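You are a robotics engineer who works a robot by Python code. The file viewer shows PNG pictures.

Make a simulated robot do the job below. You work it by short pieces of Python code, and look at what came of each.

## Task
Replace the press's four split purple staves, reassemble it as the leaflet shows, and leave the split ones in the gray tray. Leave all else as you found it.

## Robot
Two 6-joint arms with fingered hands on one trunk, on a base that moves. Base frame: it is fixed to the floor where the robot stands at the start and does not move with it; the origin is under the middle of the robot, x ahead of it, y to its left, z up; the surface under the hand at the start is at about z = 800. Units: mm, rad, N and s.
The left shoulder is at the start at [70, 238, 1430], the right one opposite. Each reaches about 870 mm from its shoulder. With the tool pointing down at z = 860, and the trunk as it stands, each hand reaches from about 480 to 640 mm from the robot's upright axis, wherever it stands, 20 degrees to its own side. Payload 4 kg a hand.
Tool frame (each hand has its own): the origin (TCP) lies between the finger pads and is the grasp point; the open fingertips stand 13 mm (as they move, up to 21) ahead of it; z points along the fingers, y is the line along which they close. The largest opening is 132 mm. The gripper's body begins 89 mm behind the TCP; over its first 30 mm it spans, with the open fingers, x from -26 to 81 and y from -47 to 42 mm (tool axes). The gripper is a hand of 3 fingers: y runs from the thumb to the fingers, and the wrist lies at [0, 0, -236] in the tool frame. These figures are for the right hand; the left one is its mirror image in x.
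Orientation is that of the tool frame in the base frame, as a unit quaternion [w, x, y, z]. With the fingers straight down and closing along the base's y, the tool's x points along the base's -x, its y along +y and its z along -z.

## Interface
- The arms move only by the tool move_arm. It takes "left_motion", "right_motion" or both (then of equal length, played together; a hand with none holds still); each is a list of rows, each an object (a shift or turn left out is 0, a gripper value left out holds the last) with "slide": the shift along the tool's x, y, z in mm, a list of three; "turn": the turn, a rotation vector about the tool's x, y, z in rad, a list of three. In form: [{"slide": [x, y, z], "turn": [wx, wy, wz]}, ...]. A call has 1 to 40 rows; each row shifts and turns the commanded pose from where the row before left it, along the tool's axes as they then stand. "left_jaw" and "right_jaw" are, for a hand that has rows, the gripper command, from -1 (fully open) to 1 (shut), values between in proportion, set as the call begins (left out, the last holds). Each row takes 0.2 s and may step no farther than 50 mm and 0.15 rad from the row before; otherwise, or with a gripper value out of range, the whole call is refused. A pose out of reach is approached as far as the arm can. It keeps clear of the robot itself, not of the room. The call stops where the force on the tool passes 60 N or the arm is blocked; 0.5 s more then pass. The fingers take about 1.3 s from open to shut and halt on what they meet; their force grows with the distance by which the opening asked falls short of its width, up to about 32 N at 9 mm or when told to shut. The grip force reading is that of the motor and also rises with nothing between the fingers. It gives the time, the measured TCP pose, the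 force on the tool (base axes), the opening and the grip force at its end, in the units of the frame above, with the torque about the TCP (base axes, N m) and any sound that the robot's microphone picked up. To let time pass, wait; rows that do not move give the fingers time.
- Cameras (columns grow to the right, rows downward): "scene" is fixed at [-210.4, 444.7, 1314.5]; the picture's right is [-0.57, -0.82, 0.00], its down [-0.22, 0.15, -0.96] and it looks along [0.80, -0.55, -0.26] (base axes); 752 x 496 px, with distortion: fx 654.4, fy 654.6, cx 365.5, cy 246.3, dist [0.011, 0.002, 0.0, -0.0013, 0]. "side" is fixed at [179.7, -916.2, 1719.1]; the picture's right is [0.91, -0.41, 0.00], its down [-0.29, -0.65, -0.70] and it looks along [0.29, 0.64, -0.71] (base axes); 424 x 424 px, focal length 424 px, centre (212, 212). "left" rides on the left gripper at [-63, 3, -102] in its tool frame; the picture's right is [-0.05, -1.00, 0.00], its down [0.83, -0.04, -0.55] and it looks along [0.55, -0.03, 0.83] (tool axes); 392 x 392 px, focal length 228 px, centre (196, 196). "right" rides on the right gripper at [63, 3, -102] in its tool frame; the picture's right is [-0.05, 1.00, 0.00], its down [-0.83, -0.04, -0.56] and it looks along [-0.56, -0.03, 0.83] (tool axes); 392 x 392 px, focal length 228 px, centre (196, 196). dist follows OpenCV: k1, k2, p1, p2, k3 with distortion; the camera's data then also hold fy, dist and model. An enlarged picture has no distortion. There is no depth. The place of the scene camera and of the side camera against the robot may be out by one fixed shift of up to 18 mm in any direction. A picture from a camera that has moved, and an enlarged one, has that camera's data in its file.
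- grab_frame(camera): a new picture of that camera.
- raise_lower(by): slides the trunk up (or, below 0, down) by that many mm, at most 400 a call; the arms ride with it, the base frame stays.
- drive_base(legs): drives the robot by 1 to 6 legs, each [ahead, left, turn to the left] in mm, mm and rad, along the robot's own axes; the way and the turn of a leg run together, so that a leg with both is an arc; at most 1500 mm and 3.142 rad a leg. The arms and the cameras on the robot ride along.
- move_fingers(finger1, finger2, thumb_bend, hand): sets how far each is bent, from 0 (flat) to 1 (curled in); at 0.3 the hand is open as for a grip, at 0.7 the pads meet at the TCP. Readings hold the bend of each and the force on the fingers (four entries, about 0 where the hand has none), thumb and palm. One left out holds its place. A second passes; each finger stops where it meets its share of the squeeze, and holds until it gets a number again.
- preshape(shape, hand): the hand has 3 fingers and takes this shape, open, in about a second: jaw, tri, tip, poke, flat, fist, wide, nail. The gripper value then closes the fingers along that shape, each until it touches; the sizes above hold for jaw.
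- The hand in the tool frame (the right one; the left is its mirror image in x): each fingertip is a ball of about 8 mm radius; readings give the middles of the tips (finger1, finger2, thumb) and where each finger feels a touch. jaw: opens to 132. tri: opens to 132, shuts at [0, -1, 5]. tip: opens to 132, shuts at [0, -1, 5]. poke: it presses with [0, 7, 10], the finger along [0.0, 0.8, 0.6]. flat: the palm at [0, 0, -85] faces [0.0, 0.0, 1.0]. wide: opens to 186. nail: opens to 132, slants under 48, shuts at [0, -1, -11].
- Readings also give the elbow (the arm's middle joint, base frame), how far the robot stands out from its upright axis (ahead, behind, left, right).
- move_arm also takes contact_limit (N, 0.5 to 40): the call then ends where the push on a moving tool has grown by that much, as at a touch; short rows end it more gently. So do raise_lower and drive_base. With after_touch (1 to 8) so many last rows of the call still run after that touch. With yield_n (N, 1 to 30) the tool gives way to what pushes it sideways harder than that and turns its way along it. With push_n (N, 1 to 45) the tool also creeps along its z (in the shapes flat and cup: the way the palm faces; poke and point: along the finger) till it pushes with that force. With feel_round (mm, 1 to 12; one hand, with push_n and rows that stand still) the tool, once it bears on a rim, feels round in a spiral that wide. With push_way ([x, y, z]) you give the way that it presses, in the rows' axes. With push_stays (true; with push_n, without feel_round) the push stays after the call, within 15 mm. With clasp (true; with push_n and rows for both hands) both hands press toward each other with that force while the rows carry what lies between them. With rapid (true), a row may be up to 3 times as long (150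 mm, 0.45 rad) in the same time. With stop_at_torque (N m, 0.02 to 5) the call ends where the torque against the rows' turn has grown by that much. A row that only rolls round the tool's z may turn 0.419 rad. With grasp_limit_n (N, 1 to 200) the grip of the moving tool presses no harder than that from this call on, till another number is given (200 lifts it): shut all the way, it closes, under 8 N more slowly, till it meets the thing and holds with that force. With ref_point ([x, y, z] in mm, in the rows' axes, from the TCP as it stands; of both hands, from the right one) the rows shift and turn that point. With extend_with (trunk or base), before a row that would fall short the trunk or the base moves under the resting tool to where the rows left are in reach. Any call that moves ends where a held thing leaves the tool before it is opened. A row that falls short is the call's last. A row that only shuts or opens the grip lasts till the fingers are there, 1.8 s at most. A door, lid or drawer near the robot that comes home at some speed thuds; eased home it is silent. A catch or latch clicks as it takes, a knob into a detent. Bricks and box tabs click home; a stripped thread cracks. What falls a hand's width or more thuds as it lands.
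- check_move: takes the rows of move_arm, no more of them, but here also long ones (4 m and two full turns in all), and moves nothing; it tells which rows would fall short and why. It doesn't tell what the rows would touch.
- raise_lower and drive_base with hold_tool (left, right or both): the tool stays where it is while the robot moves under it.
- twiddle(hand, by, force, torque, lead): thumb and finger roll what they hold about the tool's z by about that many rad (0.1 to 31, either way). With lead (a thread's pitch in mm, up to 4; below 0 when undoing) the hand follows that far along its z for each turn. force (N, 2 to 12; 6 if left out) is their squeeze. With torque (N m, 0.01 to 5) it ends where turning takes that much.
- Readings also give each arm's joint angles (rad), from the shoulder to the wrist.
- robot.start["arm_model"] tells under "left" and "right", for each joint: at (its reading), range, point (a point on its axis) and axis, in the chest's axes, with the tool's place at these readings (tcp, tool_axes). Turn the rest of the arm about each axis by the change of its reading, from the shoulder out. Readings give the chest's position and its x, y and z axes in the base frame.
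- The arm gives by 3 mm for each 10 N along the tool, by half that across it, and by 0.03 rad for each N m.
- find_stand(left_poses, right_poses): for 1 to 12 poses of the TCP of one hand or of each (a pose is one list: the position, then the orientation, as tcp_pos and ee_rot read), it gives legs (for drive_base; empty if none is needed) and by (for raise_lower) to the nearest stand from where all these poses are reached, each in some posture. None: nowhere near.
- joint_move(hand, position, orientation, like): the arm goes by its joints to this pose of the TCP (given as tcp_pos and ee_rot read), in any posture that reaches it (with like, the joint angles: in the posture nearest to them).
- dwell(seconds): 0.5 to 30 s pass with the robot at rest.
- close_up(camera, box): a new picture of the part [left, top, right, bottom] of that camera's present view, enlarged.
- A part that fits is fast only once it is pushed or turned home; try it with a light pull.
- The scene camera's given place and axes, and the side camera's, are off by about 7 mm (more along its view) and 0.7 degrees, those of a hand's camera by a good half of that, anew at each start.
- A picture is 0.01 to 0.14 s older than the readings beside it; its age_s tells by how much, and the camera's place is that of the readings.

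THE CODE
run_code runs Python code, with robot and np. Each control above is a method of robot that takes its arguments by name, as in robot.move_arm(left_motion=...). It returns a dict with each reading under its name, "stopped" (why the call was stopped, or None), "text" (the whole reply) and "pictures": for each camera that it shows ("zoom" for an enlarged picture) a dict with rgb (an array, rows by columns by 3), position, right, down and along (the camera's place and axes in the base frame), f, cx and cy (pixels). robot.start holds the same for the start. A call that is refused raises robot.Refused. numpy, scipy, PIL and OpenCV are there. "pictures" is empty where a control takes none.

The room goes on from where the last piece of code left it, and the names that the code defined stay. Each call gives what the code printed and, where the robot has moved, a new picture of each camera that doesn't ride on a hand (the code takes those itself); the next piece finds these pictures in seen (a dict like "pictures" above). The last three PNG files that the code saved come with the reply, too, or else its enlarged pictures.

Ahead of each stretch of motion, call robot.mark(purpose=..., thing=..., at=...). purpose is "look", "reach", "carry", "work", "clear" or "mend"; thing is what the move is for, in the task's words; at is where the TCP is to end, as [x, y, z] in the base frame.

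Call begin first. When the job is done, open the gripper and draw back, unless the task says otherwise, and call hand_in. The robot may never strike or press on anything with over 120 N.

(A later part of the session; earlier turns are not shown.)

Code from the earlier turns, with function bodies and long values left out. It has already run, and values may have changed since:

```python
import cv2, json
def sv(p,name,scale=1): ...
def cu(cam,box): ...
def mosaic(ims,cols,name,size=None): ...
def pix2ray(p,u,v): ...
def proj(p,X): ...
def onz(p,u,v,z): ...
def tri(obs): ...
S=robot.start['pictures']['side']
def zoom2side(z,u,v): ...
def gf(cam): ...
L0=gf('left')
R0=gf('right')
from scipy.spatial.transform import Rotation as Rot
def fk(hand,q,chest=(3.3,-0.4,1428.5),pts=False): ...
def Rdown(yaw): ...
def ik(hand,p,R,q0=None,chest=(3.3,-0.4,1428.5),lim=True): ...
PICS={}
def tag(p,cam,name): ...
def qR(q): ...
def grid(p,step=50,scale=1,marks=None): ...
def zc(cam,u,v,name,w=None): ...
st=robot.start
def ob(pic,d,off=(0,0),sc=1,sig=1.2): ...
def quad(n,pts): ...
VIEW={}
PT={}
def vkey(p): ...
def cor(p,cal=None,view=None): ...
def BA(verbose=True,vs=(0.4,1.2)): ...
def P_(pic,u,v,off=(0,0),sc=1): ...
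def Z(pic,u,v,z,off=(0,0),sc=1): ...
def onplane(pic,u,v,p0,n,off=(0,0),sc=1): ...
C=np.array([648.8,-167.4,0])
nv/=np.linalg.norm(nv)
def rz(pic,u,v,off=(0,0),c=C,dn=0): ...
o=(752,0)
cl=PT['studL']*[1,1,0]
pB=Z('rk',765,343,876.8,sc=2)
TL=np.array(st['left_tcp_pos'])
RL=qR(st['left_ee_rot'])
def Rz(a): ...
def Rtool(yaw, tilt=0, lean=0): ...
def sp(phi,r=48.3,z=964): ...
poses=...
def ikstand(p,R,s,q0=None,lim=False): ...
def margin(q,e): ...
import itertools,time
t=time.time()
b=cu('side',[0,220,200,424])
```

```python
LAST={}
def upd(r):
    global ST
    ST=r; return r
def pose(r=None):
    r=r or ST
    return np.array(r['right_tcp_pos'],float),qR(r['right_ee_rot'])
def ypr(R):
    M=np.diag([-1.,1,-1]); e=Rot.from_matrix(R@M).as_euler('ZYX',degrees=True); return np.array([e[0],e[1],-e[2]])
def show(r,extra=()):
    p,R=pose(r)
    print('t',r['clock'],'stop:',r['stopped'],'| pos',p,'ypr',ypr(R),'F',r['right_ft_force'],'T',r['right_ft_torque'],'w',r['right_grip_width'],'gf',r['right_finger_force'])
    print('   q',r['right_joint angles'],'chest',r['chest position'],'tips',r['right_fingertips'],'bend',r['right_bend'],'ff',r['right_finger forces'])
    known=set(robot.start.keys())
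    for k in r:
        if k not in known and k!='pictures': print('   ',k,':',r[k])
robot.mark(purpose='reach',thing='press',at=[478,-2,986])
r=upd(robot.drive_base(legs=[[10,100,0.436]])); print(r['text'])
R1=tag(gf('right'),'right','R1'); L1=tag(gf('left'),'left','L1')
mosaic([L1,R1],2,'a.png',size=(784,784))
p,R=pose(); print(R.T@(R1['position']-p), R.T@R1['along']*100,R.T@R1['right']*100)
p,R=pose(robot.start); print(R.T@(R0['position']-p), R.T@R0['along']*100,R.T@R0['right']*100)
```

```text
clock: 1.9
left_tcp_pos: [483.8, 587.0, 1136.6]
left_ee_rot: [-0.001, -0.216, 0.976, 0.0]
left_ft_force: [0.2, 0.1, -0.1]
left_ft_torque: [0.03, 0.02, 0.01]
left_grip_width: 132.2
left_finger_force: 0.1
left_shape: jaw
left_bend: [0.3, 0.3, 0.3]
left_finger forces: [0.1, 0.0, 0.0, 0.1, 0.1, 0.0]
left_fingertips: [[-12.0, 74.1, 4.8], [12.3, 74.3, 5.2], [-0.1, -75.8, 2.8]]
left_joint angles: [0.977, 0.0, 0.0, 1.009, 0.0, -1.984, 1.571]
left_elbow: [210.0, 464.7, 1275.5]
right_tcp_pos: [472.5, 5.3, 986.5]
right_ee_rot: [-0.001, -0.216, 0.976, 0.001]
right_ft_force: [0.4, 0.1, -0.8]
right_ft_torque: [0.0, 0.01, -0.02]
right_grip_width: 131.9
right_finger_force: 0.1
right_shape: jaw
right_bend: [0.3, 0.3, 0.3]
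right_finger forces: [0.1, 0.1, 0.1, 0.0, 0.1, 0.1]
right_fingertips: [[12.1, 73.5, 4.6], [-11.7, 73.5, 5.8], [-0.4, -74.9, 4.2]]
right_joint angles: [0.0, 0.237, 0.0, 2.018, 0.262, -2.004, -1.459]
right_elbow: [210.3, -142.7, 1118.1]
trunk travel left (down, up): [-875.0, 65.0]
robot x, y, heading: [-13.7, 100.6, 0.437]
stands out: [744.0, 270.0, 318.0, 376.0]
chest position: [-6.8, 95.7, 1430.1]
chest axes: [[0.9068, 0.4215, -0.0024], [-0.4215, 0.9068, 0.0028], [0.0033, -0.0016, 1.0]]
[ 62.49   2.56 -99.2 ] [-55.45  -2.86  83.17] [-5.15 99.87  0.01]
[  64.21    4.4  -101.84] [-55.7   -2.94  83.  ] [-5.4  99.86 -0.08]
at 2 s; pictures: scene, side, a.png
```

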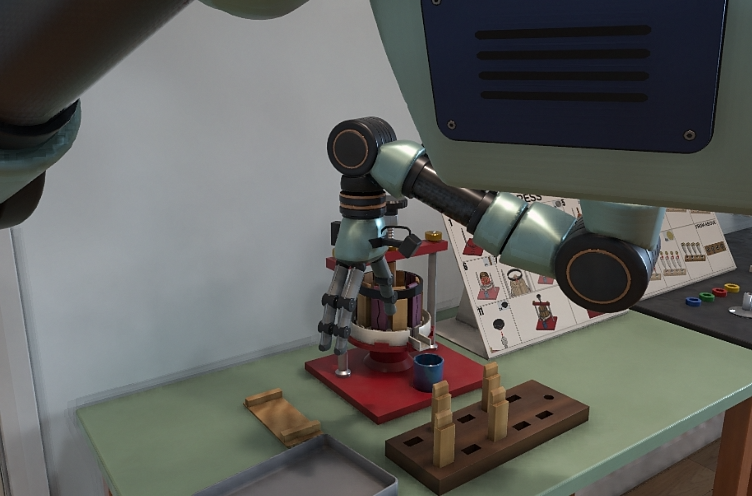

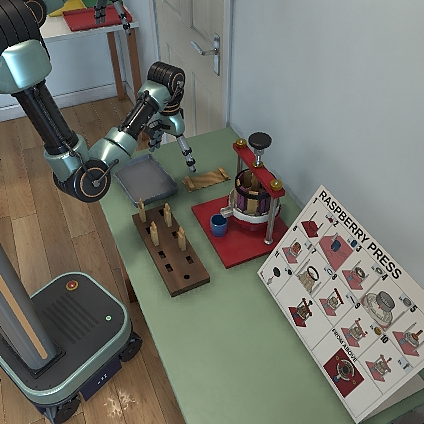

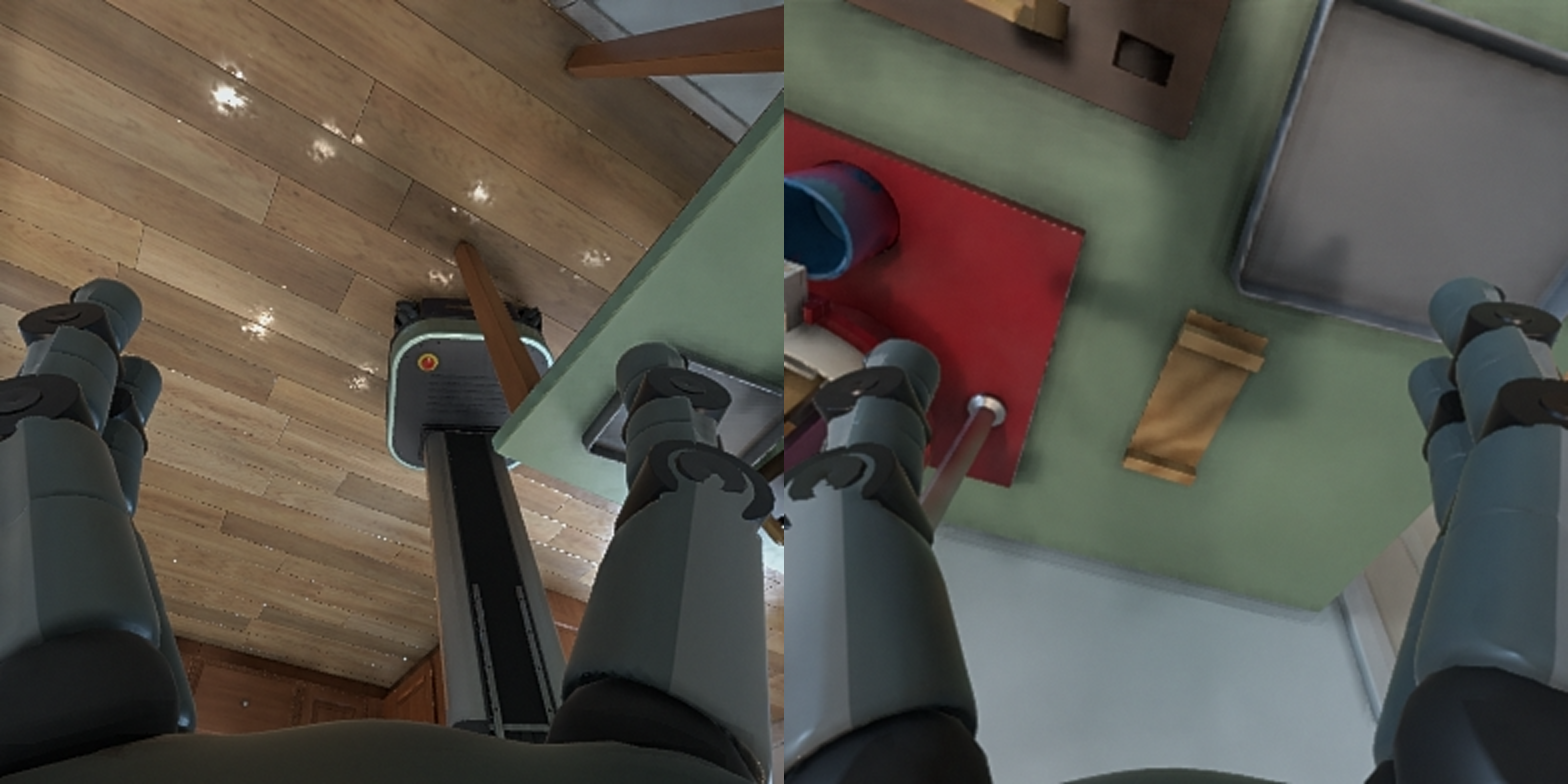

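```python
MP=np.array([63.,3,-101.5]); _al=np.array([-.5558,-.0290,.8308]); _al/=np.linalg.norm(_al); _rt=np.array([-.0522,.9986,0]); _rt-=_al*(_rt@_al); _rt/=np.linalg.norm(_rt)
MR=np.array([_rt,np.cross(_al,_rt),_al]).T
def retag(p,st):
    tp,R=pose(st)
    M=np.array([p['right'],p['down'],p['along']],float).T; U,_,Vt=np.linalg.svd(M); M=U@Vt
    R2=Rot.from_matrix([R,M@MR.T]).mean().as_matrix()
    p['raw']=(np.array(p['position']),M); p['tcp']=tp; p['R']=R2; p['tips']=np.array(st['right_fingertips'])
    p['position']=0.85*(tp+R2@MP)+0.15*np.array(p['position']); p['right'],p['down'],p['along']=(R2@MR).T
for n in ('Rrack','Rrack2','Rbase','Rbask','R0'): retag(PICS[n],robot.start)
retag(PICS['R1'],ST); VIEW.clear()
def hz(name,X=None,w=66,uv=None):
    """hand zoom round a base-frame point"""
    if uv is None:
        f=hfull('_f'); uv=proj(cor(f),X)
    p=zc('right',uv[0],uv[1],name,w); retag(p,ST); return p
def hfull(name):
    p=tag(gf('right'),'right',name); retag(p,ST); return p
def fz(cam,name,X,w=None):
    base=PICS['S'] if cam=='side' else PICS['SC']
    uv=proj(cor(base),X); return zc(cam,uv[0],uv[1],name,w)
tag(robot.start['pictures']['scene'],'scene','SC')
def marks(p,pts): return [proj(cor(p),X) for X in pts]
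a=hz('R1a',uv=(206,198),w=100); b=hz('R1b',uv=(178,55),w=90); c=hz('R1c',uv=(125,135),w=80); 
d=fz('scene','sc_b',[503,-45,817]); e=fz('side','sd_a',[600,67,815],w=70); f=fz('side','sd_b',[430,-30,830],w=70)
mosaic([a,b,c],2,'a.png',size=(784,784)); mosaic([d,e,f],3,'b.png')

def slerpR(R0,R1,t): return R0@Rot.from_rotvec(Rot.from_matrix(R0.T@R1).as_rotvec()*t).as_matrix()
def plan(wps,start=None,v=42,w=0.135,blend=25,ease=True,nmin=1):
    """wps: list of (pos,R); rounded corners, eased speed; returns rows"""
    p0,R0_=start or pose()
    P=[np.array(p0,float)]+[np.array(a[0],float) for a in wps]; Rs=[R0_]+[a[1] for a in wps]
    pts=[];rs=[]
    for i in range(len(P)-1):
        L=max(np.linalg.norm(P[i+1]-P[i]),Rot.from_matrix(Rs[i].T@Rs[i+1]).magnitude()*v/w,1e-3); n=max(int(L),2)
        rv=Rot.from_matrix(Rs[i+1]@Rs[i].T).as_rotvec()
        for k in range(n): pts.append((P[i+1]-P[i])/n); rs.append(rv/n)
    pts=np.array(pts); rs=np.array(rs); N=len(pts)
    X=np.vstack([P[0],P[0]+np.cumsum(pts,0)]); Q=[Rot.from_matrix(Rs[0])]
    for r_ in rs: Q.append(Rot.from_rotvec(r_)*Q[-1])
    Qa=np.array([q.as_quat() for q in Q])
    for i in range(1,len(Qa)):
        if Qa[i]@Qa[i-1]<0: Qa[i]*=-1
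    Xs=X.copy(); Qs=Qa.copy()
    for i in range(N+1):
        h=int(min(blend,i,N-i)); Xs[i]=X[i-h:i+h+1].mean(0); Qs[i]=Qa[i-h:i+h+1].mean(0)
    RR=Rot.from_quat(Qs)
    ds=np.maximum(np.linalg.norm(np.diff(Xs,axis=0),axis=1)/v,(RR[:-1].inv()*RR[1:]).magnitude()/w); s=np.r_[0,np.cumsum(ds)]
    n=max(nmin,int(np.ceil(s[-1])))
    while True:
        wt=np.ones(n)
        if ease and n>=3: wt[0]=.5; wt[-1]=.35
        if ease and n>=5: wt[1]=.85; wt[-2]=.7
        if s[-1]/wt.sum()<=1.0: break
        n+=1
    tt=np.r_[0,np.cumsum(wt)]/wt.sum()*s[-1]
    ii=np.interp(tt,s+np.arange(N+1)*1e-9,np.arange(N+1)); ii[-1]=N
    Xi=np.array([np.interp(ii,np.arange(N+1),Xs[:,k]) for k in range(3)]).T
    Ri=Rot.from_quat(np.array([np.interp(ii,np.arange(N+1),Qs[:,k]) for k in range(4)]).T).as_matrix()
    return [dict(slide=[round(float(a),3) for a in Ri[k].T@(Xi[k+1]-Xi[k])],turn=[round(float(a),5) for a in Rot.from_matrix(Ri[k].T@Ri[k+1]).as_rotvec()]) for k in range(n)]
def chk(wps,**k):
    rows=plan(wps,**k); r=robot.check_move(right_motion=rows); print(len(rows),'rows:',r['text']); return rows
rows=chk([((520,-15,1065),Rtool(-5)),((640,-65,1078),Rtool(-80)),((649,-72,1072),Rtool(-90))])
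```

```text
17 rows: right hand would fall short: row 2, 3, 4, 5 (row 2: joint 5 at its end (1 is at the shoulder); short by 21.0 mm and 0.105 rad; another posture of the arm reaches the last pose; with extend_with the robot looks for a place from which the rows are in reach)
right fingertips at the last pose, as now bent (base frame): [[722.0, -59.0, 1068.0], [722.0, -83.0, 1068.0], [573.0, -71.0, 1069.0]]
at 2 s; pictures: scene, side, a.png
```

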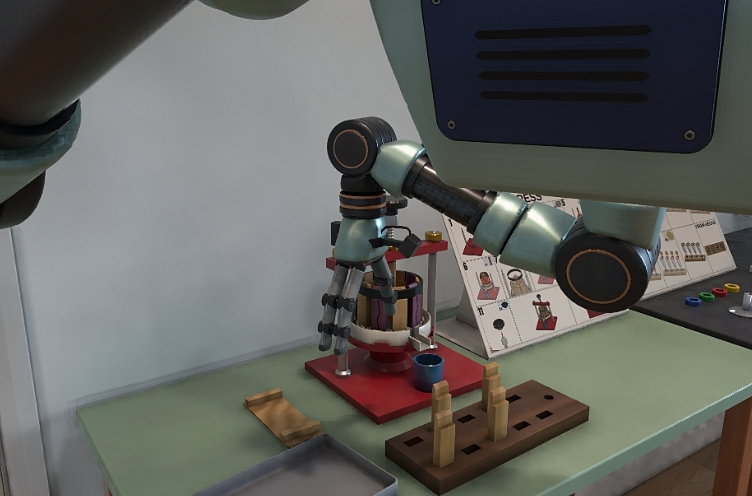

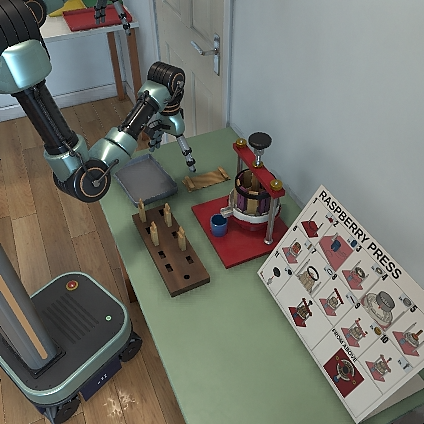

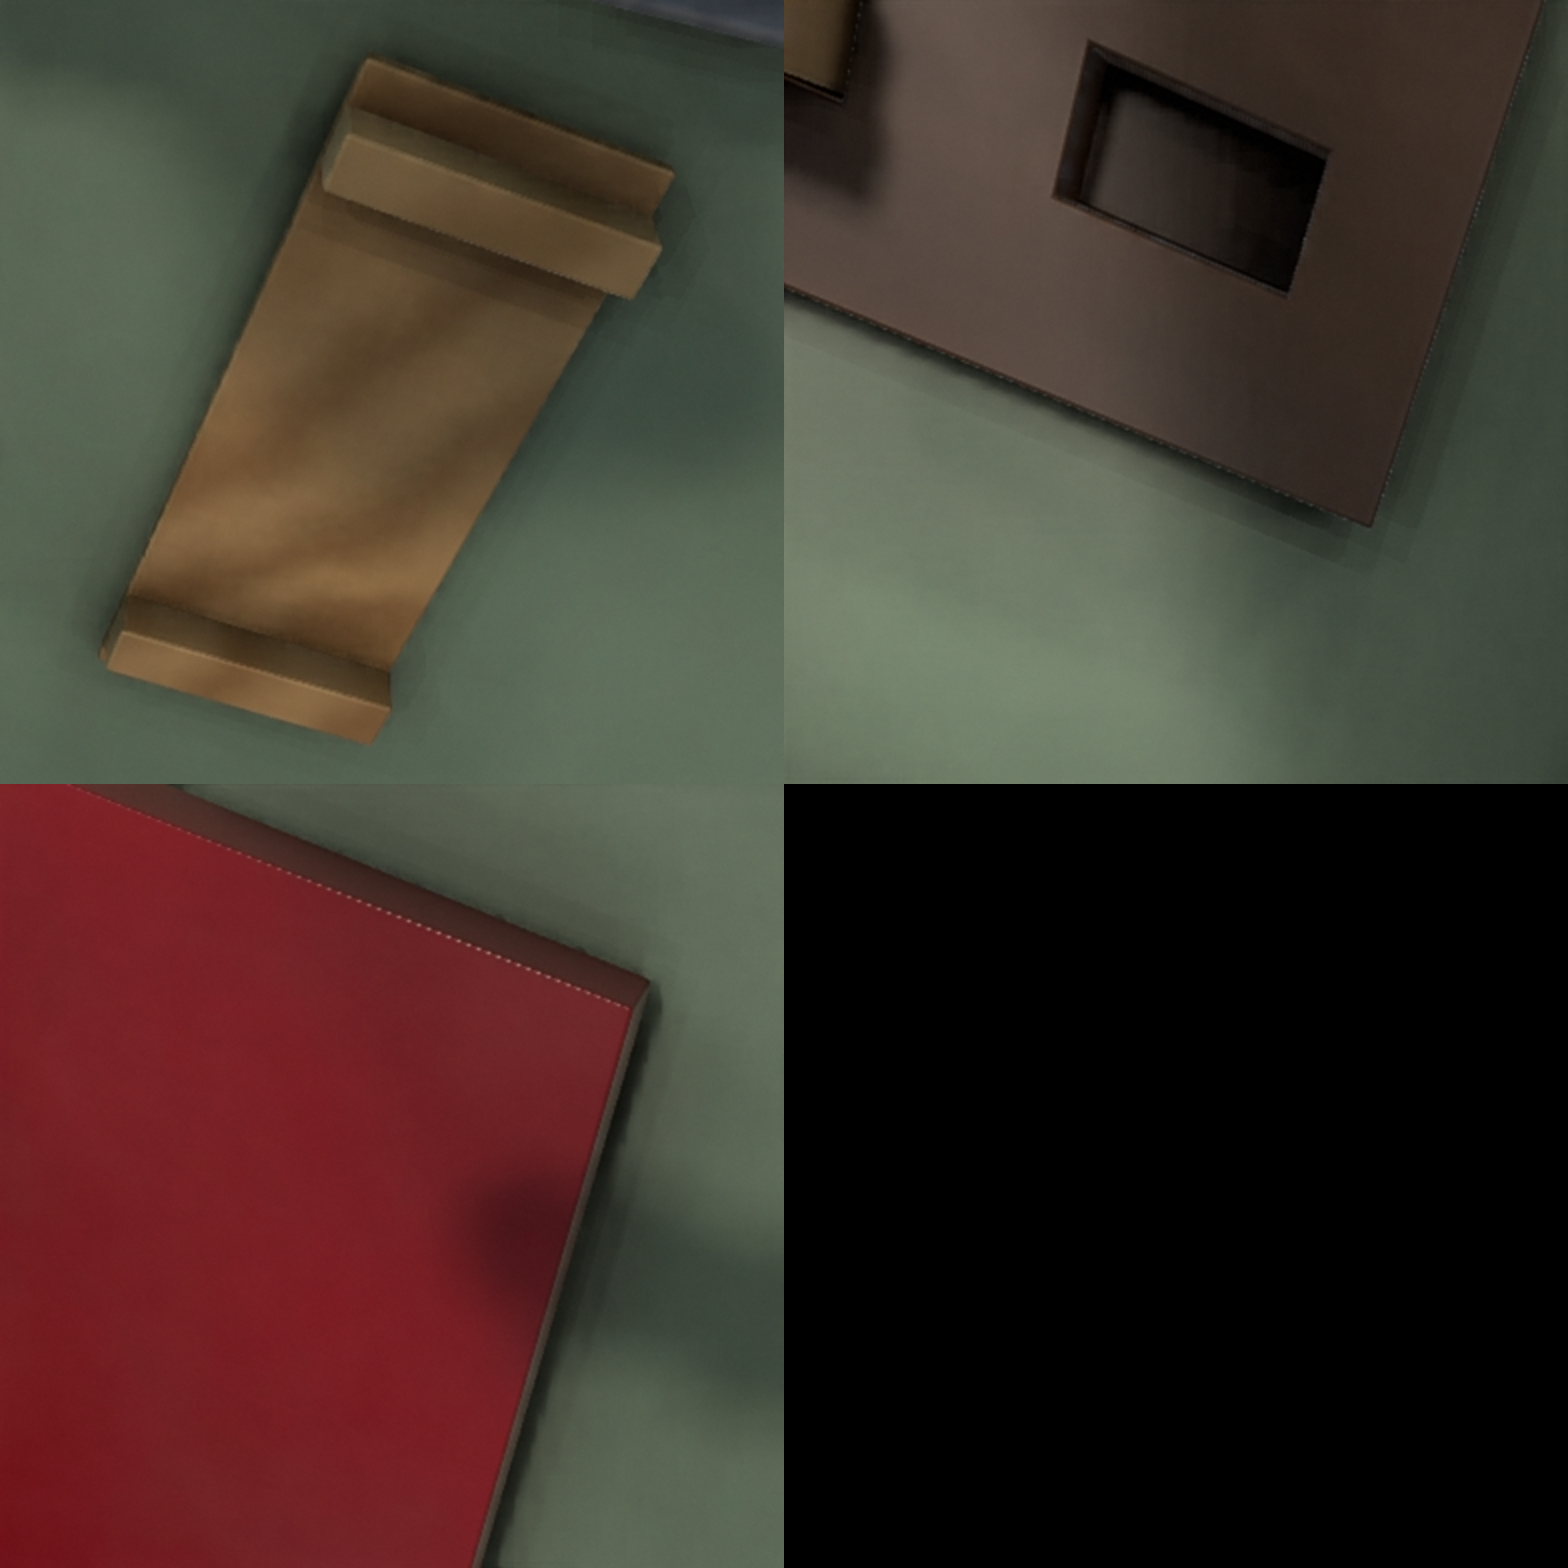

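```python
ob('R1a',dict(**quad('rf',[(374,744),(105,669),(123,631),(391,709)]),**quad('rn',[(634,299),(322,191),(349,133),(662,246)])),sc=2)
ob('R1b',dict(C4=(1372,526),f1pp=(1289,297),f1mp=(1331,151),f1pm=(1052,196),f1mm=(1088,40)),off=(784,0),sc=2)
ob('rk',dict(f1pm=(262,572),f1mm=(308,601)),sc=2)
sd=BA(vs=(0.5,1.5))
for k in ('studL','studR','knob','barNL','barNR','rfpp','rnmm','C1','C4','B1'): print(k,PT[k],sd[k])
print(Z('R1c',630,1008,817.6,(0,784),2),onplane('R1c',649,981,Z('R1c',630,1008,817.6,(0,784),2),(1,0,0),(0,784),2))
def stand():
    x,y,h=ST['robot x, y, heading']; return (-10,98,25,ST['chest position'][2]-1428.5)
for dz in (0,25,45):
    s=(-10,98,25,dz)
    ms={k:margin(*ikstand(p,R,s)) for k,(p,R) in poses.items()}
    print(dz,[(k,round(float(v),2)) for k,v in sorted(ms.items(),key=lambda a:a[1])[:9]])
    print([round(float(margin(*ikstand(p,R,s))),2) for p,R in [((530,0,1030),Rtool(0)),((580,-10,1055),Rtool(-30)),((620,-40,1065),Rtool(-60)),((649,-72,1065),Rtool(-90)),((600,-75,1060),Rtool(-90)),((550,-75,1020),Rtool(-90))]])
```

```text
cost 23.787033953594324 284
scene [-16.48  -1.74  -6.39  -1.83  -5.6    2.32] [2.97 3.62 1.46 3.91 2.98 1.52]
side [ 5.24 -9.18 -1.92  1.14 -4.68  1.39] [4.17 2.24 2.17 1.92 3.92 2.59]
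left [ 0.99  1.81 -2.94 -2.56  0.85  3.22] [2.02 2.17 2.05 4.14 3.99 3.92]
right [ 0.18  1.04 -0.18 -5.54 -0.3  -2.72] [1.35 1.25 0.79 4.17 3.96 3.08]
('left', np.float64(719.0), np.float64(240.7), np.float64(1237.7)) [ 0.03  0.05 -0.04 -0.16  0.05  0.2 ]
('right', np.float64(338.0), np.float64(-284.1), np.float64(1088.0)) [ 0.05  0.09  0.01 -0.41  0.13 -0.47]
('right', np.float64(414.5), np.float64(-18.7), np.float64(1087.8)) [-0.04 -0.06 -0.01  0.1  -0.15  0.3 ]
studL [ 649.15  -72.2  1039.49] [0.73 0.64 0.75]
studR [ 648.59 -262.69 1039.02] [0.77 0.75 1.  ]
knob [ 648.61 -167.84 1108.12] [0.78 0.71 0.87]
barNL [ 633.14  -52.6  1021.89] [0.73 0.63 0.69]
barNR [ 632.24 -282.08 1021.51] [0.8  0.78 0.99]
rfpp [666.96  97.76 817.62] [1.33 0.82 1.05]
rnmm [537.06  37.76 817.06] [1.15 0.75 0.93]
C1 [ 338.52 -314.32  822.97] [0.9  0.89 0.91]
C4 [435.4   -4.95 824.6 ] [1.03 0.8  0.96]
B1 [ 503.07 -290.93  817.69] [1.11 1.01 1.5 ]
[503.18 -41.03 817.6 ] [503.18 -40.78 805.15]
0 [('s54b', -0.16), ('barU', -0.06), ('nutLu', 0.04), ('s126b', 0.09), ('s54u', 0.1), ('nutL', 0.1), ('rAu', 0.11), ('hoop', 0.22), ('s198b', 0.25)]
[-0.07, -0.08, -0.03, 0.03, 0.01, 0.1]
25 [('s54b', -0.31), ('barU', 0.0), ('s126b', 0.07), ('nutLu', 0.1), ('s54u', 0.16), ('nutL', 0.16), ('rAu', 0.18), ('s198', 0.27), ('hoop', 0.28)]
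[-0.0, -0.01, 0.03, 0.09, 0.07, 0.16]
45 [('s54b', -0.45), ('s126b', -0.12), ('barU', 0.05), ('nutLu', 0.15), ('s54u', 0.21), ('nutL', 0.21), ('s198', 0.22), ('rAu', 0.24), ('s54', 0.3)]
[0.06, 0.04, 0.08, 0.14, 0.12, 0.2]
at 2 s; pictures: none, as the robot has not moved
```

```python
def G(w): return float(np.clip(1-2*w/132,-1,1))
def go(wps,jaw=None,quiet=False,check=True,pl={},**kw):
    rows=plan(wps,**pl)
    if check:
        c=robot.check_move(right_motion=rows)
        if 'would fall short' in c['text']: print('NOT MOVED',c['text']); raise RuntimeError('unreachable')
    if jaw is not None: kw['right_jaw']=jaw
    r=upd(robot.move_arm(right_motion=rows,**kw))
    if not quiet: show(r)
    print('   rows',len(rows),'err',pose()[0]-np.array(wps[-1][0]))
    return r
robot.mark(purpose='reach',thing='left crossbar nut',at=[649,-72,1036])
r=upd(robot.raise_lower(by=40)); show(r)
r=upd(robot.preshape(shape='tip',hand='right')); show(r)
go([((560,-5,1055),Rtool(-20)),((625,-45,1066),Rtool(-70)),((649,-72.2,1064),Rtool(-90))],jaw=G(46))
a=hfull('N1'); b=hz('N1a',PT['studL']); c=fz('scene','N1s',[649,-72,1085],w=150); d=fz('side','N1d',[649,-72,1085],w=80)
mosaic([cv2.resize(a['rgb'],(784,784)),cv2.resize(grid(b,marks=marks(b,[PT['studL']])),(784,784)),c,d],2,'a.png')
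```

```text
t 3.0 stop: None | pos [ 472.4    6.9 1026.6] ypr [24.96  0.11 -0.02] F [-0.2, -0.1, 0.2] T [0.0, 0.02, 0.01] w 131.9 gf 0.1
   q [0.002, 0.241, 0.0, 2.023, 0.267, -2.011, -1.456] chest [-8.1, 101.0, 1467.7] tips [[12.1, 73.5, 4.6], [-11.7, 73.5, 5.8], [-0.4, -74.9, 4.2]] bend [0.3, 0.3, 0.3] ff [0.1, 0.0, 0.1, 0.1, 0.0, 0.0]
t 3.9 stop: None | pos [ 472.1    6.7 1027. ] ypr [24.96  0.11 -0.02] F [-0.7, -0.3, 0.4] T [0.0, -0.02, 0.03] w 131.9 gf 0.0
   q [0.002, 0.241, 0.0, 2.025, 0.267, -2.011, -1.456] chest [-8.5, 100.9, 1467.7] tips [[12.1, 73.5, 4.6], [-11.7, 73.5, 5.8], [-0.4, -74.9, 4.2]] bend [0.3, 0.3, 0.3] ff [0.0, 0.1, 0.0, 0.0, 0.1, 0.0]
t 8.4 stop: None | pos [ 647.3  -75.2 1063.9] ypr [-89.92   0.24   0.08] F [-0.1, 0.0, 0.3] T [-0.03, -0.01, 0.02] w 45.9 gf 0.1
   q [0.44, 0.524, 0.0, 1.433, 0.497, -1.888, 0.361] chest [-7.6, 100.6, 1467.7] tips [[12.5, 30.0, 5.2], [-11.2, 30.1, 5.4], [-0.3, -32.0, 4.4]] bend [0.56, 0.56, 0.56] ff [0.0, 0.1, 0.1, 0.1, 0.0, 0.0]
    right joints allow a turn about the tool's z of : [2.618, -3.316]
   rows 17 err [-1.7 -3.  -0.1]
at 8 s; pictures: scene, side, a.png
```

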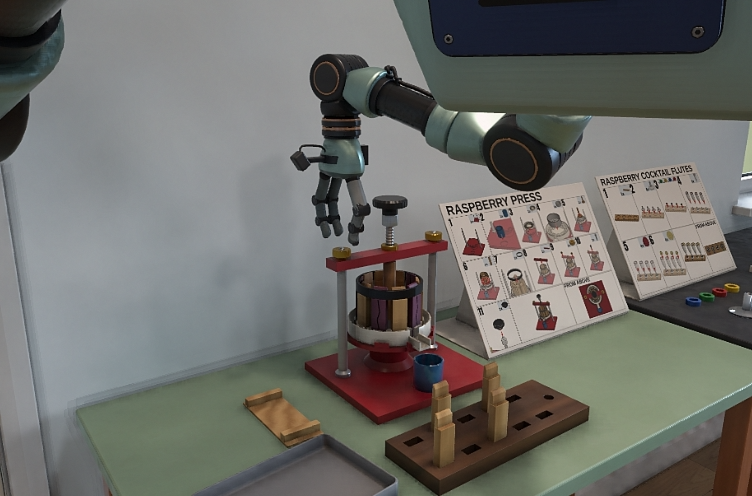

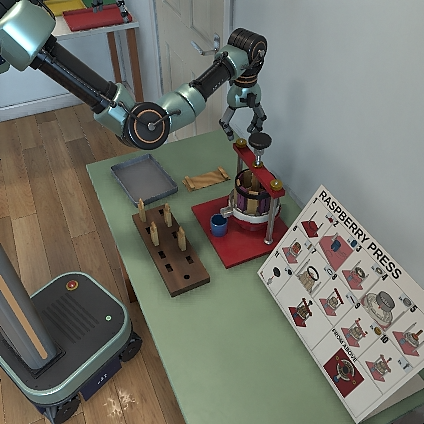

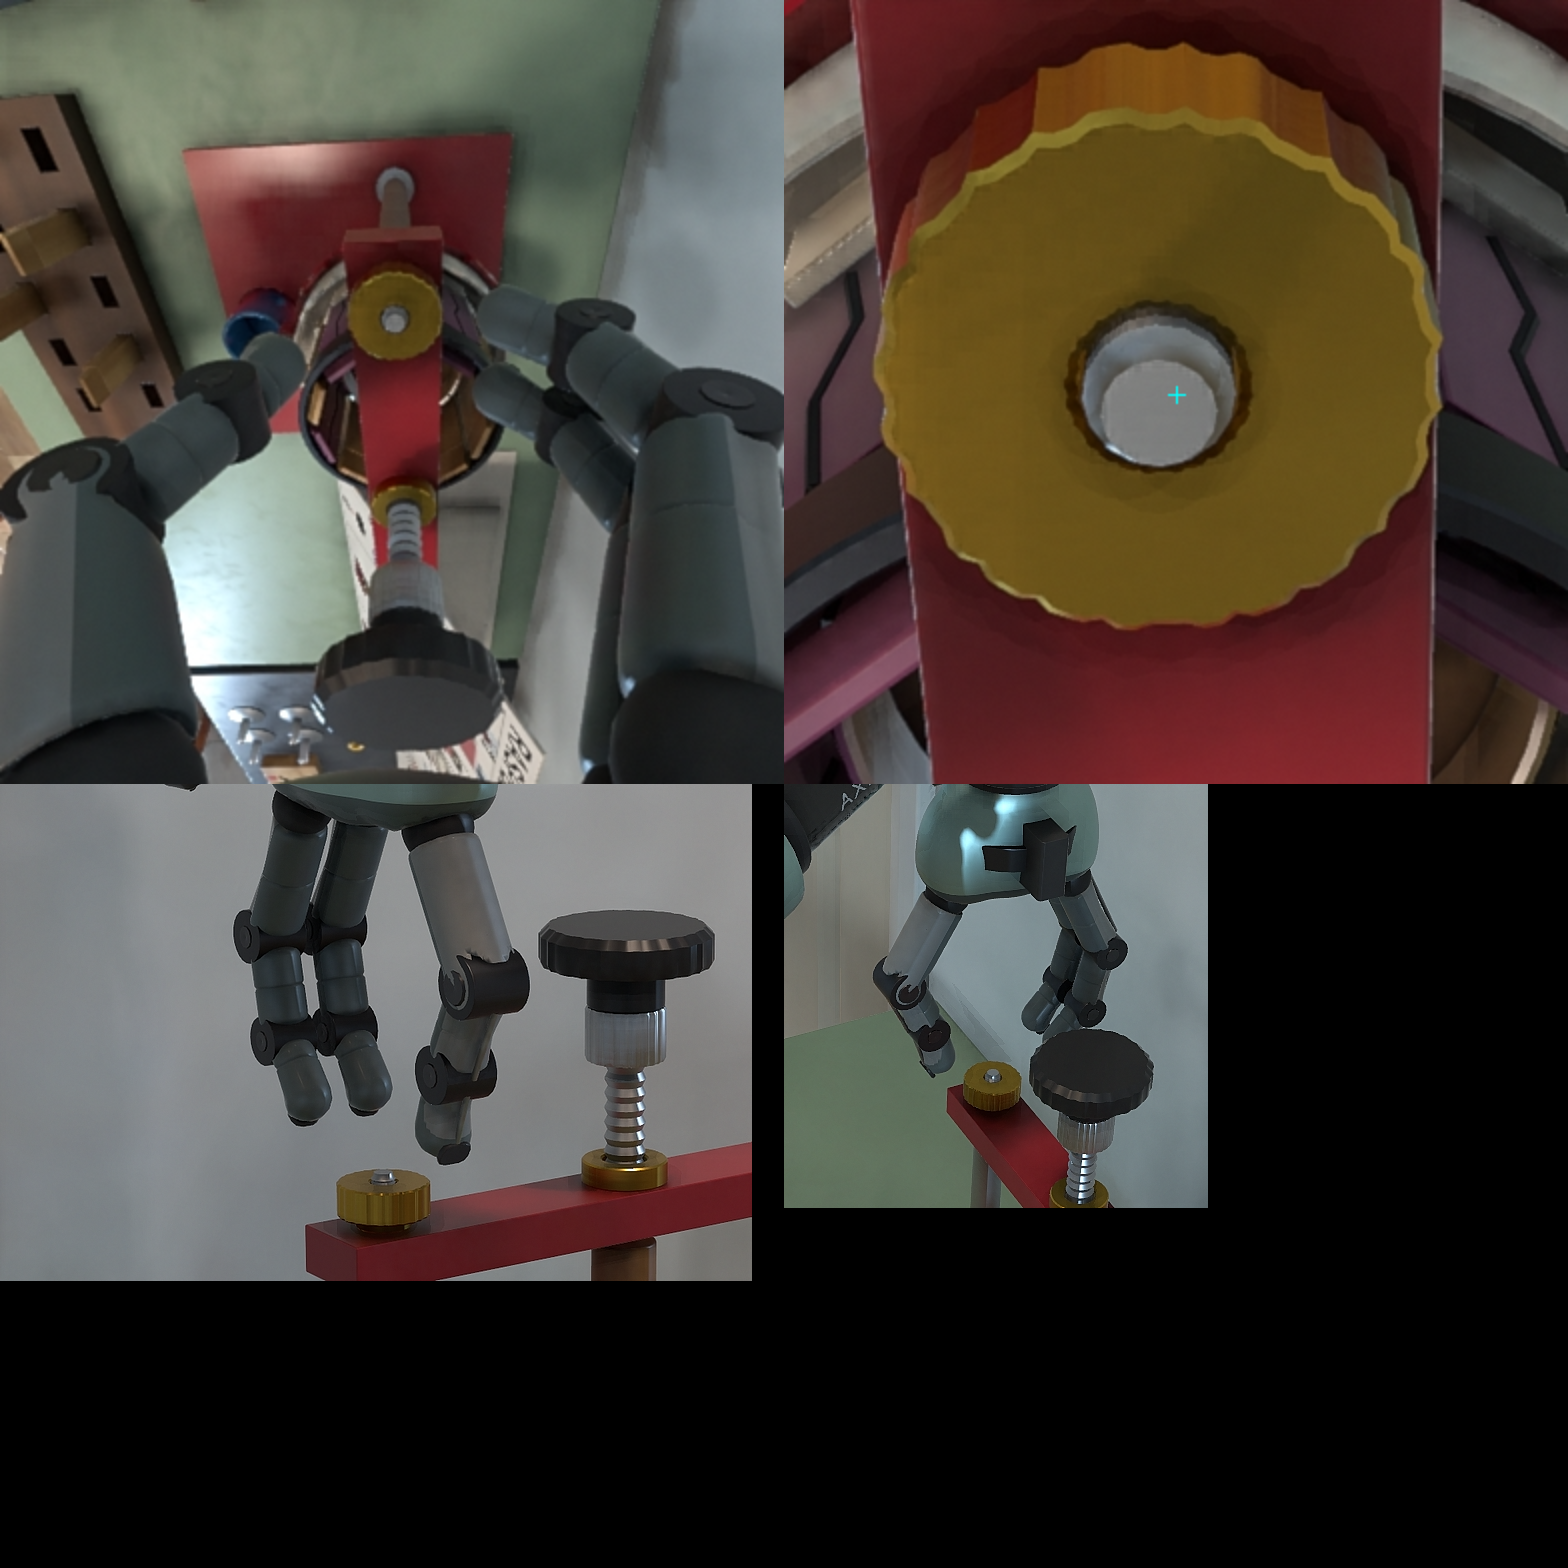

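```python
ob('N1a',dict(studL=(1160,412)),off=(784,0),sc=2,sig=1.0)
TP,TR=pose()
def tl(pic,u,v,off,x,sc=1): return TR.T@(onplane(pic,u,v,TP+TR@[x,0,0],TR[:,0],off,sc)-TP)
for nm,(u,v,x) in dict(pip=(245,935,23.5),dip=(261,1042,23),tip=(303,1098,12),tpip=(455,989,11.5),tdip=(429,1077,11),ttip=(441,1135,0)).items(): print(nm,tl('N1s',u,v,(0,784),x))
a=hz('N1b',PT['barNL']+[15,0,0]); b=hz('N1c',PT['f1pm']+[0,5,0]); c=hz('N1e',PT['f3pm']+[0,-15,10],w=80); d=hz('N1f',PT['knob'],w=110)
mosaic([a,b,c,d],2,'a.png',size=(588,588))
```

```text
pip [ 23.5   50.21 -46.82]
dip [ 23.    42.25 -13.04]
tip [12.   34.97  5.58]
tpip [ 11.5  -53.78 -45.96]
tdip [ 11.   -38.44 -15.89]
ttip [  0.   -28.08   6.18]
at 8 s; pictures: a.png
```

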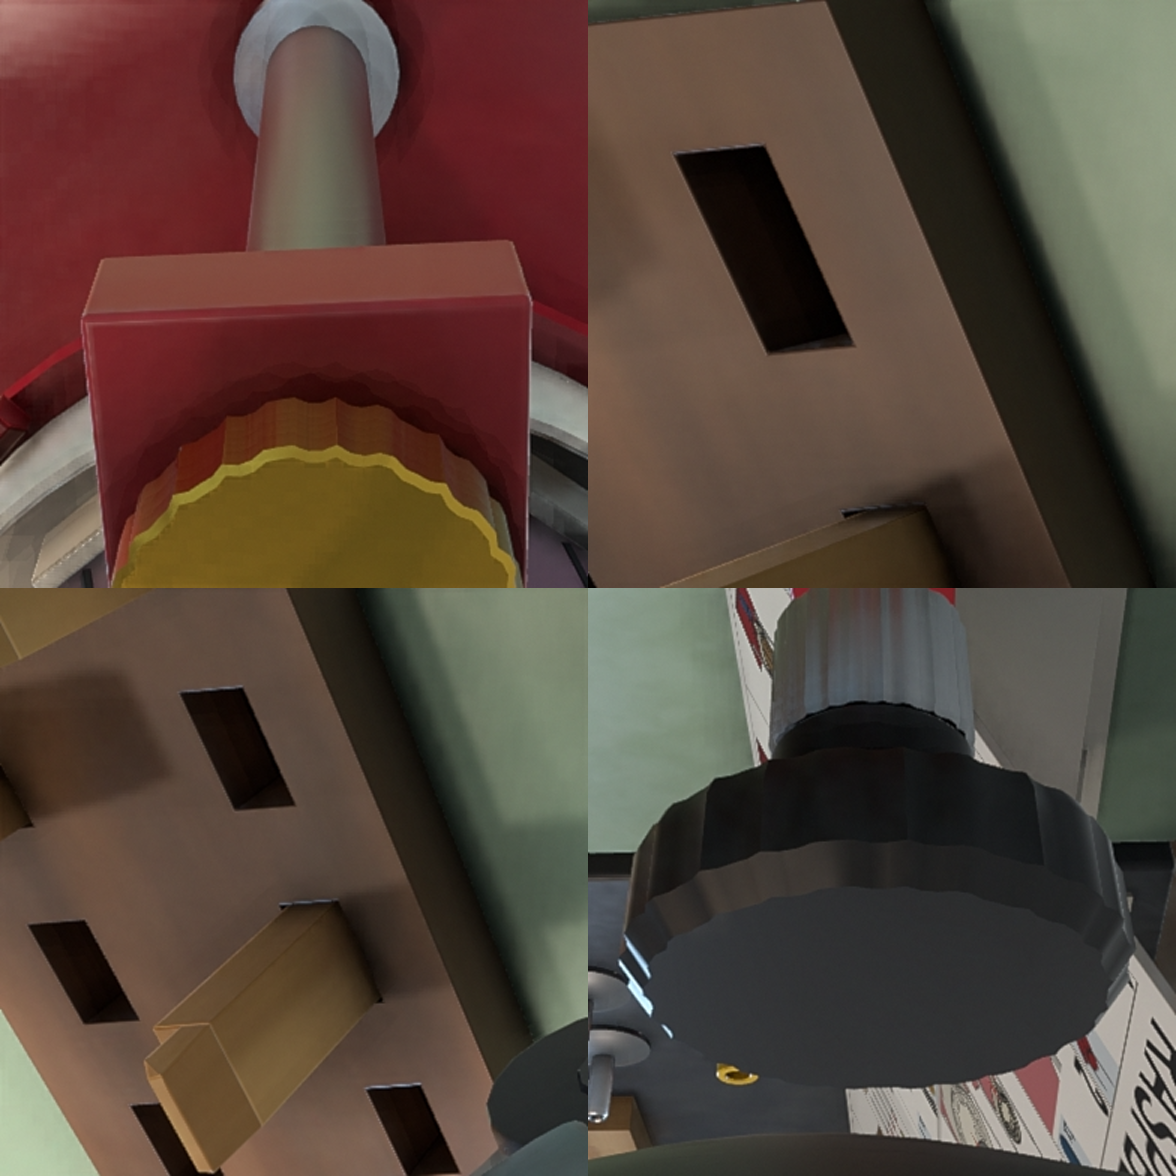

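```python
ob('N1b',dict(barNL=(82,320),barFL=(532,299)),sc=1.5)
ob('N1c',dict(C4=(828,1),**quad('f1',[(765,144),(855,347),(767,355),(674,153)])),off=(588,0),sc=1.5)
ob('N1e',dict(**quad('f3',[(243,687),(295,805),(233,810),(179,691)]),**quad('n4',[(84,920),(137,1019),(83,1024),(28,925)]),f5mp=(366,1088),Dmp=(154,1028)),off=(0,588),sc=1.5)
sd=BA(vs=(0.5,1.5))
for k in ('studL','studR','knob','barNL','barFL','barNR','C1','C4','B1'): print(k,PT[k],sd[k])
print('stud seen from here',Z('N1a',1160,412,PT['studL'][2],(784,0),2))
```

```text
cost 30.234710922605533 328
scene [-14.57  -2.28  -6.94  -2.46  -7.11   1.91] [2.41 2.71 1.35 2.87 2.43 1.2 ]
side [ 4.13 -9.82 -2.44  0.4  -4.01  1.77] [3.46 2.18 1.93 1.82 3.06 1.81]
left [ 0.95  1.72 -3.43 -3.24  1.2   2.46] [1.98 2.13 1.96 3.92 3.96 3.6 ]
right [ 0.72  1.25 -0.95 -2.94 -2.28 -5.09] [0.7  0.73 0.61 2.2  1.84 2.  ]
('left', np.float64(719.0), np.float64(240.7), np.float64(1237.7)) [ 0.03  0.05 -0.05 -0.2   0.07  0.15]
('right', np.float64(338.0), np.float64(-284.1), np.float64(1088.0)) [ 0.12  0.17  0.04 -0.63  0.48 -0.34]
('right', np.float64(414.5), np.float64(-18.7), np.float64(1087.8)) [-0.22  0.06  0.21 -0.27 -0.43  0.11]
('right', np.float64(650.4), np.float64(-12.4), np.float64(1165.6)) [ 0.12 -0.19 -0.26  0.73 -0.19 -0.06]
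studL [ 648.62  -72.44 1039.53] [0.48 0.49 0.62]
studR [ 648.26 -262.68 1038.94] [0.66 0.63 0.83]
knob [ 648.25 -167.89 1108.09] [0.71 0.63 0.72]
barNL [ 632.77  -52.71 1021.81] [0.46 0.44 0.59]
barFL [ 664.55  -52.79 1021.41] [0.5  0.47 0.69]
barNR [ 631.9  -282.07 1021.44] [0.7  0.66 0.83]
C1 [ 337.79 -314.42  823.24] [0.63 0.63 0.85]
C4 [435.17  -5.82 824.03] [0.6  0.51 0.71]
B1 [ 502.7  -290.85  817.33] [0.88 0.71 1.36]
stud seen from here [ 648.61  -72.46 1039.53]
at 8 s; pictures: none, as the robot has not moved
```

```python
NL=PT['studL'][:2].copy(); NR=PT['studR'][:2].copy()
go([((NL[0]-.7,NL[1]-.5,1052),Rtool(-90)),((NL[0]-.7,NL[1]-.5,1036.3),Rtool(-90))],pl=dict(v=14,blend=5))
a=hfull('N2'); b=hz('N2a',PT['studL'],w=130); c=fz('scene','N2s',[649,-72,1040]); d=zc('side',306,272,'lf7')
mosaic([cv2.resize(grid(b,marks=marks(b,[PT['studL']])),(496,496)),c,cv2.resize(d['rgb'][100:300,100:300],(496,496),interpolation=cv2.INTER_CUBIC),zc('scene',520,275,'lf7s')],2,'a.png')
```

```text
t 9.1 stop: None | pos [ 647.3  -70.9 1036.3] ypr [-90.41  -0.08  -0.24] F [0.1, -0.1, -0.5] T [-0.03, 0.01, 0.01] w 45.9 gf 0.0
   q [0.419, 0.494, 0.0, 1.386, 0.459, -1.82, 0.351] chest [-5.6, 101.7, 1466.3] tips [[12.5, 30.0, 5.2], [-11.2, 30.1, 5.4], [-0.3, -32.0, 4.4]] bend [0.56, 0.56, 0.56] ff [0.0, 0.0, 0.0, 0.0, 0.0, 0.1]
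    right joints allow a turn about the tool's z of : [2.618, -3.316]
   rows 2 err [-0.62  2.04  0.  ]
at 9 s; pictures: scene, side, a.png
```

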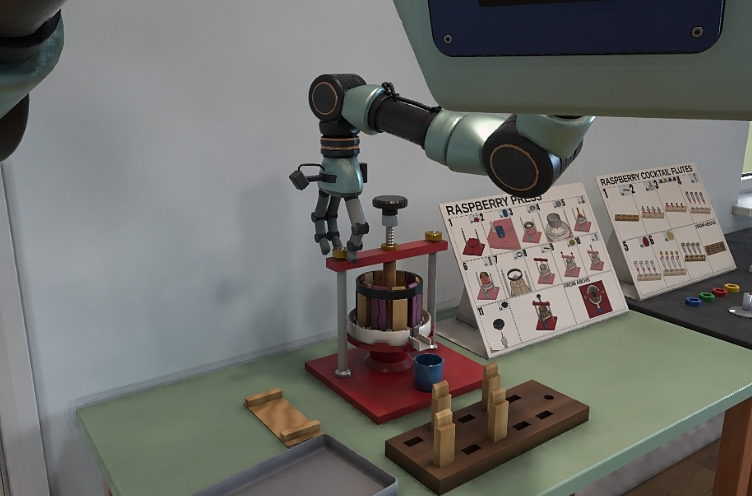

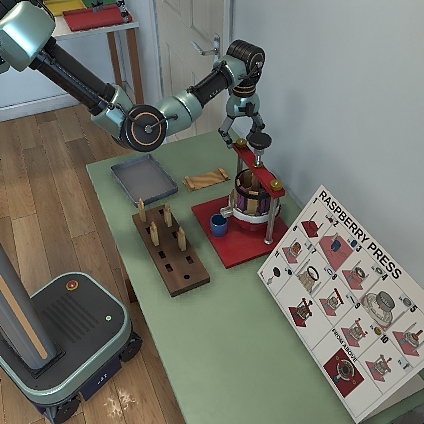

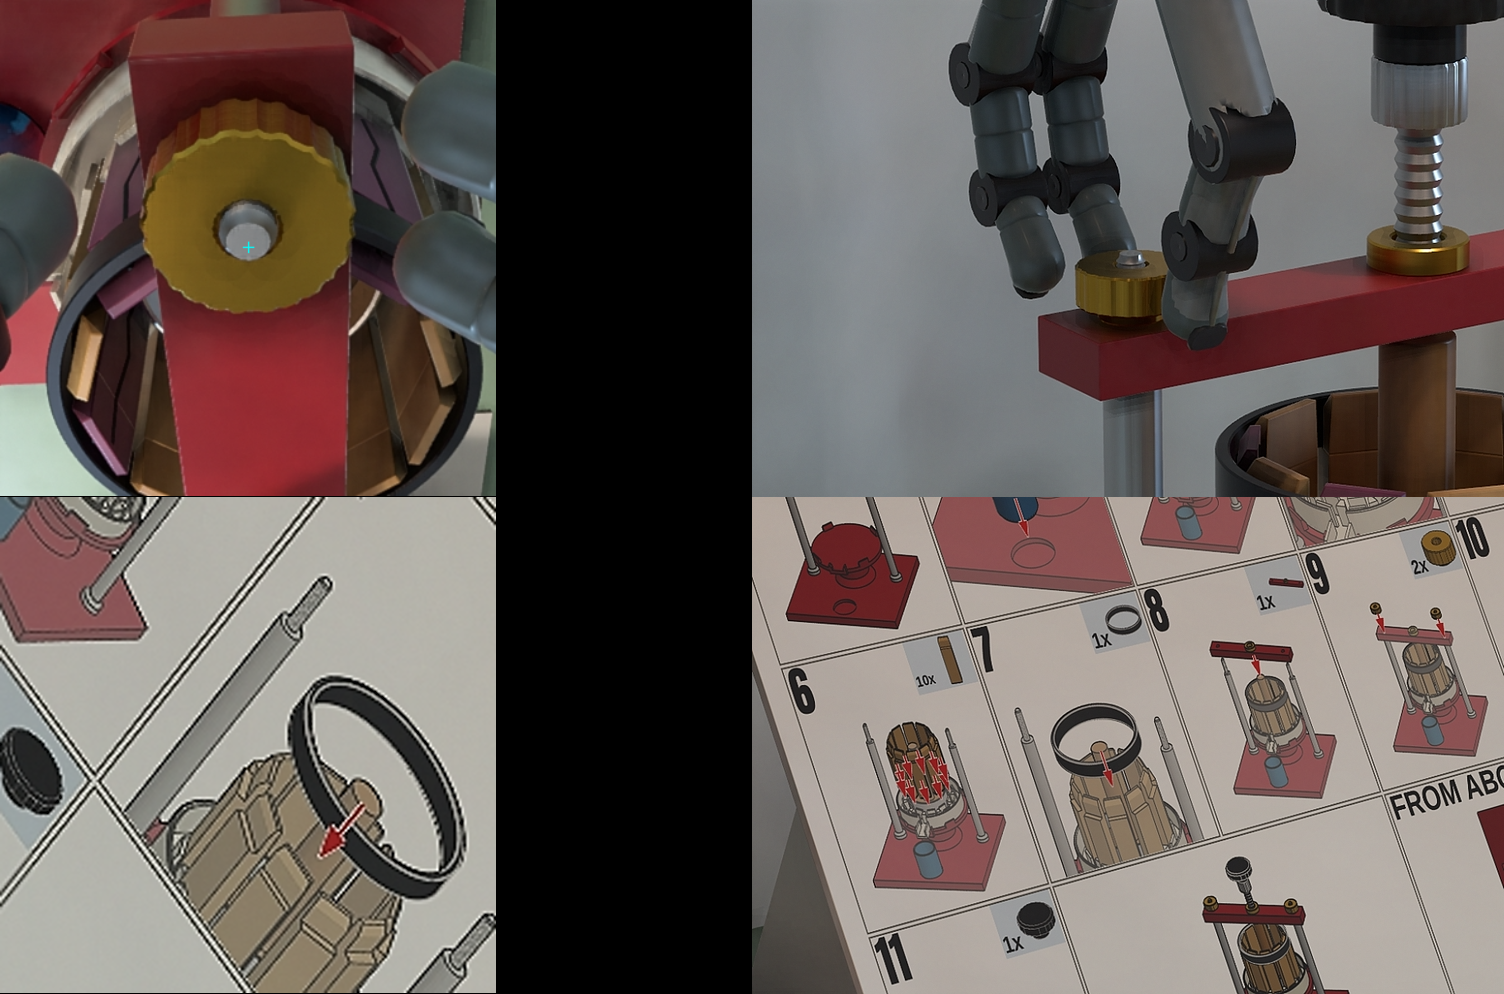

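```python
def intool(pic,u,v,z,off=(0,0),sc=1):
    p=PICS[pic]; return p['R'].T@(Z(pic,u,v,z,off,sc)-p['tcp'])
print(intool('N2a',248,240,1039.5,sc=496/392))
robot.mark(purpose='work',thing='left crossbar nut',at=[648,-72,1040])
r=upd(robot.twiddle(hand='right',by=-6.28,lead=-2.0)); show(r); print(r['text'][-600:])
b=hz('N3a',PT['studL'],w=130); c=fz('scene','N3s',[649,-72,1040])
mosaic([cv2.resize(grid(b,marks=marks(b,[PT['studL']])),(496,496)),c],2,'a.png')
```

```text
[-0.29  1.31 -3.2 ]
t 44.9 stop: None | pos [ 648.1  -72.5 1038.4] ypr [-90.65  -0.49  -0.16] F [0.0, -0.2, 0.1] T [-0.01, 0.0, 0.0] w 32.2 gf 0.0
   q [0.422, 0.494, 0.0, 1.388, 0.454, -1.827, 0.353] chest [-5.7, 101.7, 1466.3] tips [[12.3, 24.8, 5.2], [-12.0, 25.3, 6.0], [0.3, -25.8, 6.2]] bend [0.6, 0.6, 0.6] ff [0.0, 0.0, 0.0, 0.0, 0.0, 0.1]
    left_mean force : [0.01, 0.16, -0.04]
    right_mean force : [-0.22, 0.4, 0.09]
    fingers rolled : -6.283
    strokes : 4
 32.2
right_finger_force: 0.0
right_shape: tip
right_bend: [0.6, 0.6, 0.6]
right_finger forces: [0.0, 0.0, 0.0, 0.0, 0.0, 0.1]
right_fingertips: [[12.3, 24.8, 5.2], [-12.0, 25.3, 6.0], [0.3, -25.8, 6.2]]
right_joint angles: [0.422, 0.494, 0.0, 1.388, 0.454, -1.827, 0.353]
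right_elbow: [346.8, -164.4, 1219.8]
trunk travel left (down, up): [-912.0, 28.0]
robot x, y, heading: [-13.8, 100.9, 0.437]
stands out: [744.0, 270.0, 320.0, 479.0]
chest position: [-5.7, 101.7, 1466.3]
chest axes: [[0.9069, 0.4214, -0.0033], [-0.4214, 0.9069, 0.0007], [0.0033, 0.0008, 1.0]]
fingers rolled: -6.283
strokes: 4
at 45 s; pictures: scene, side, a.png
```

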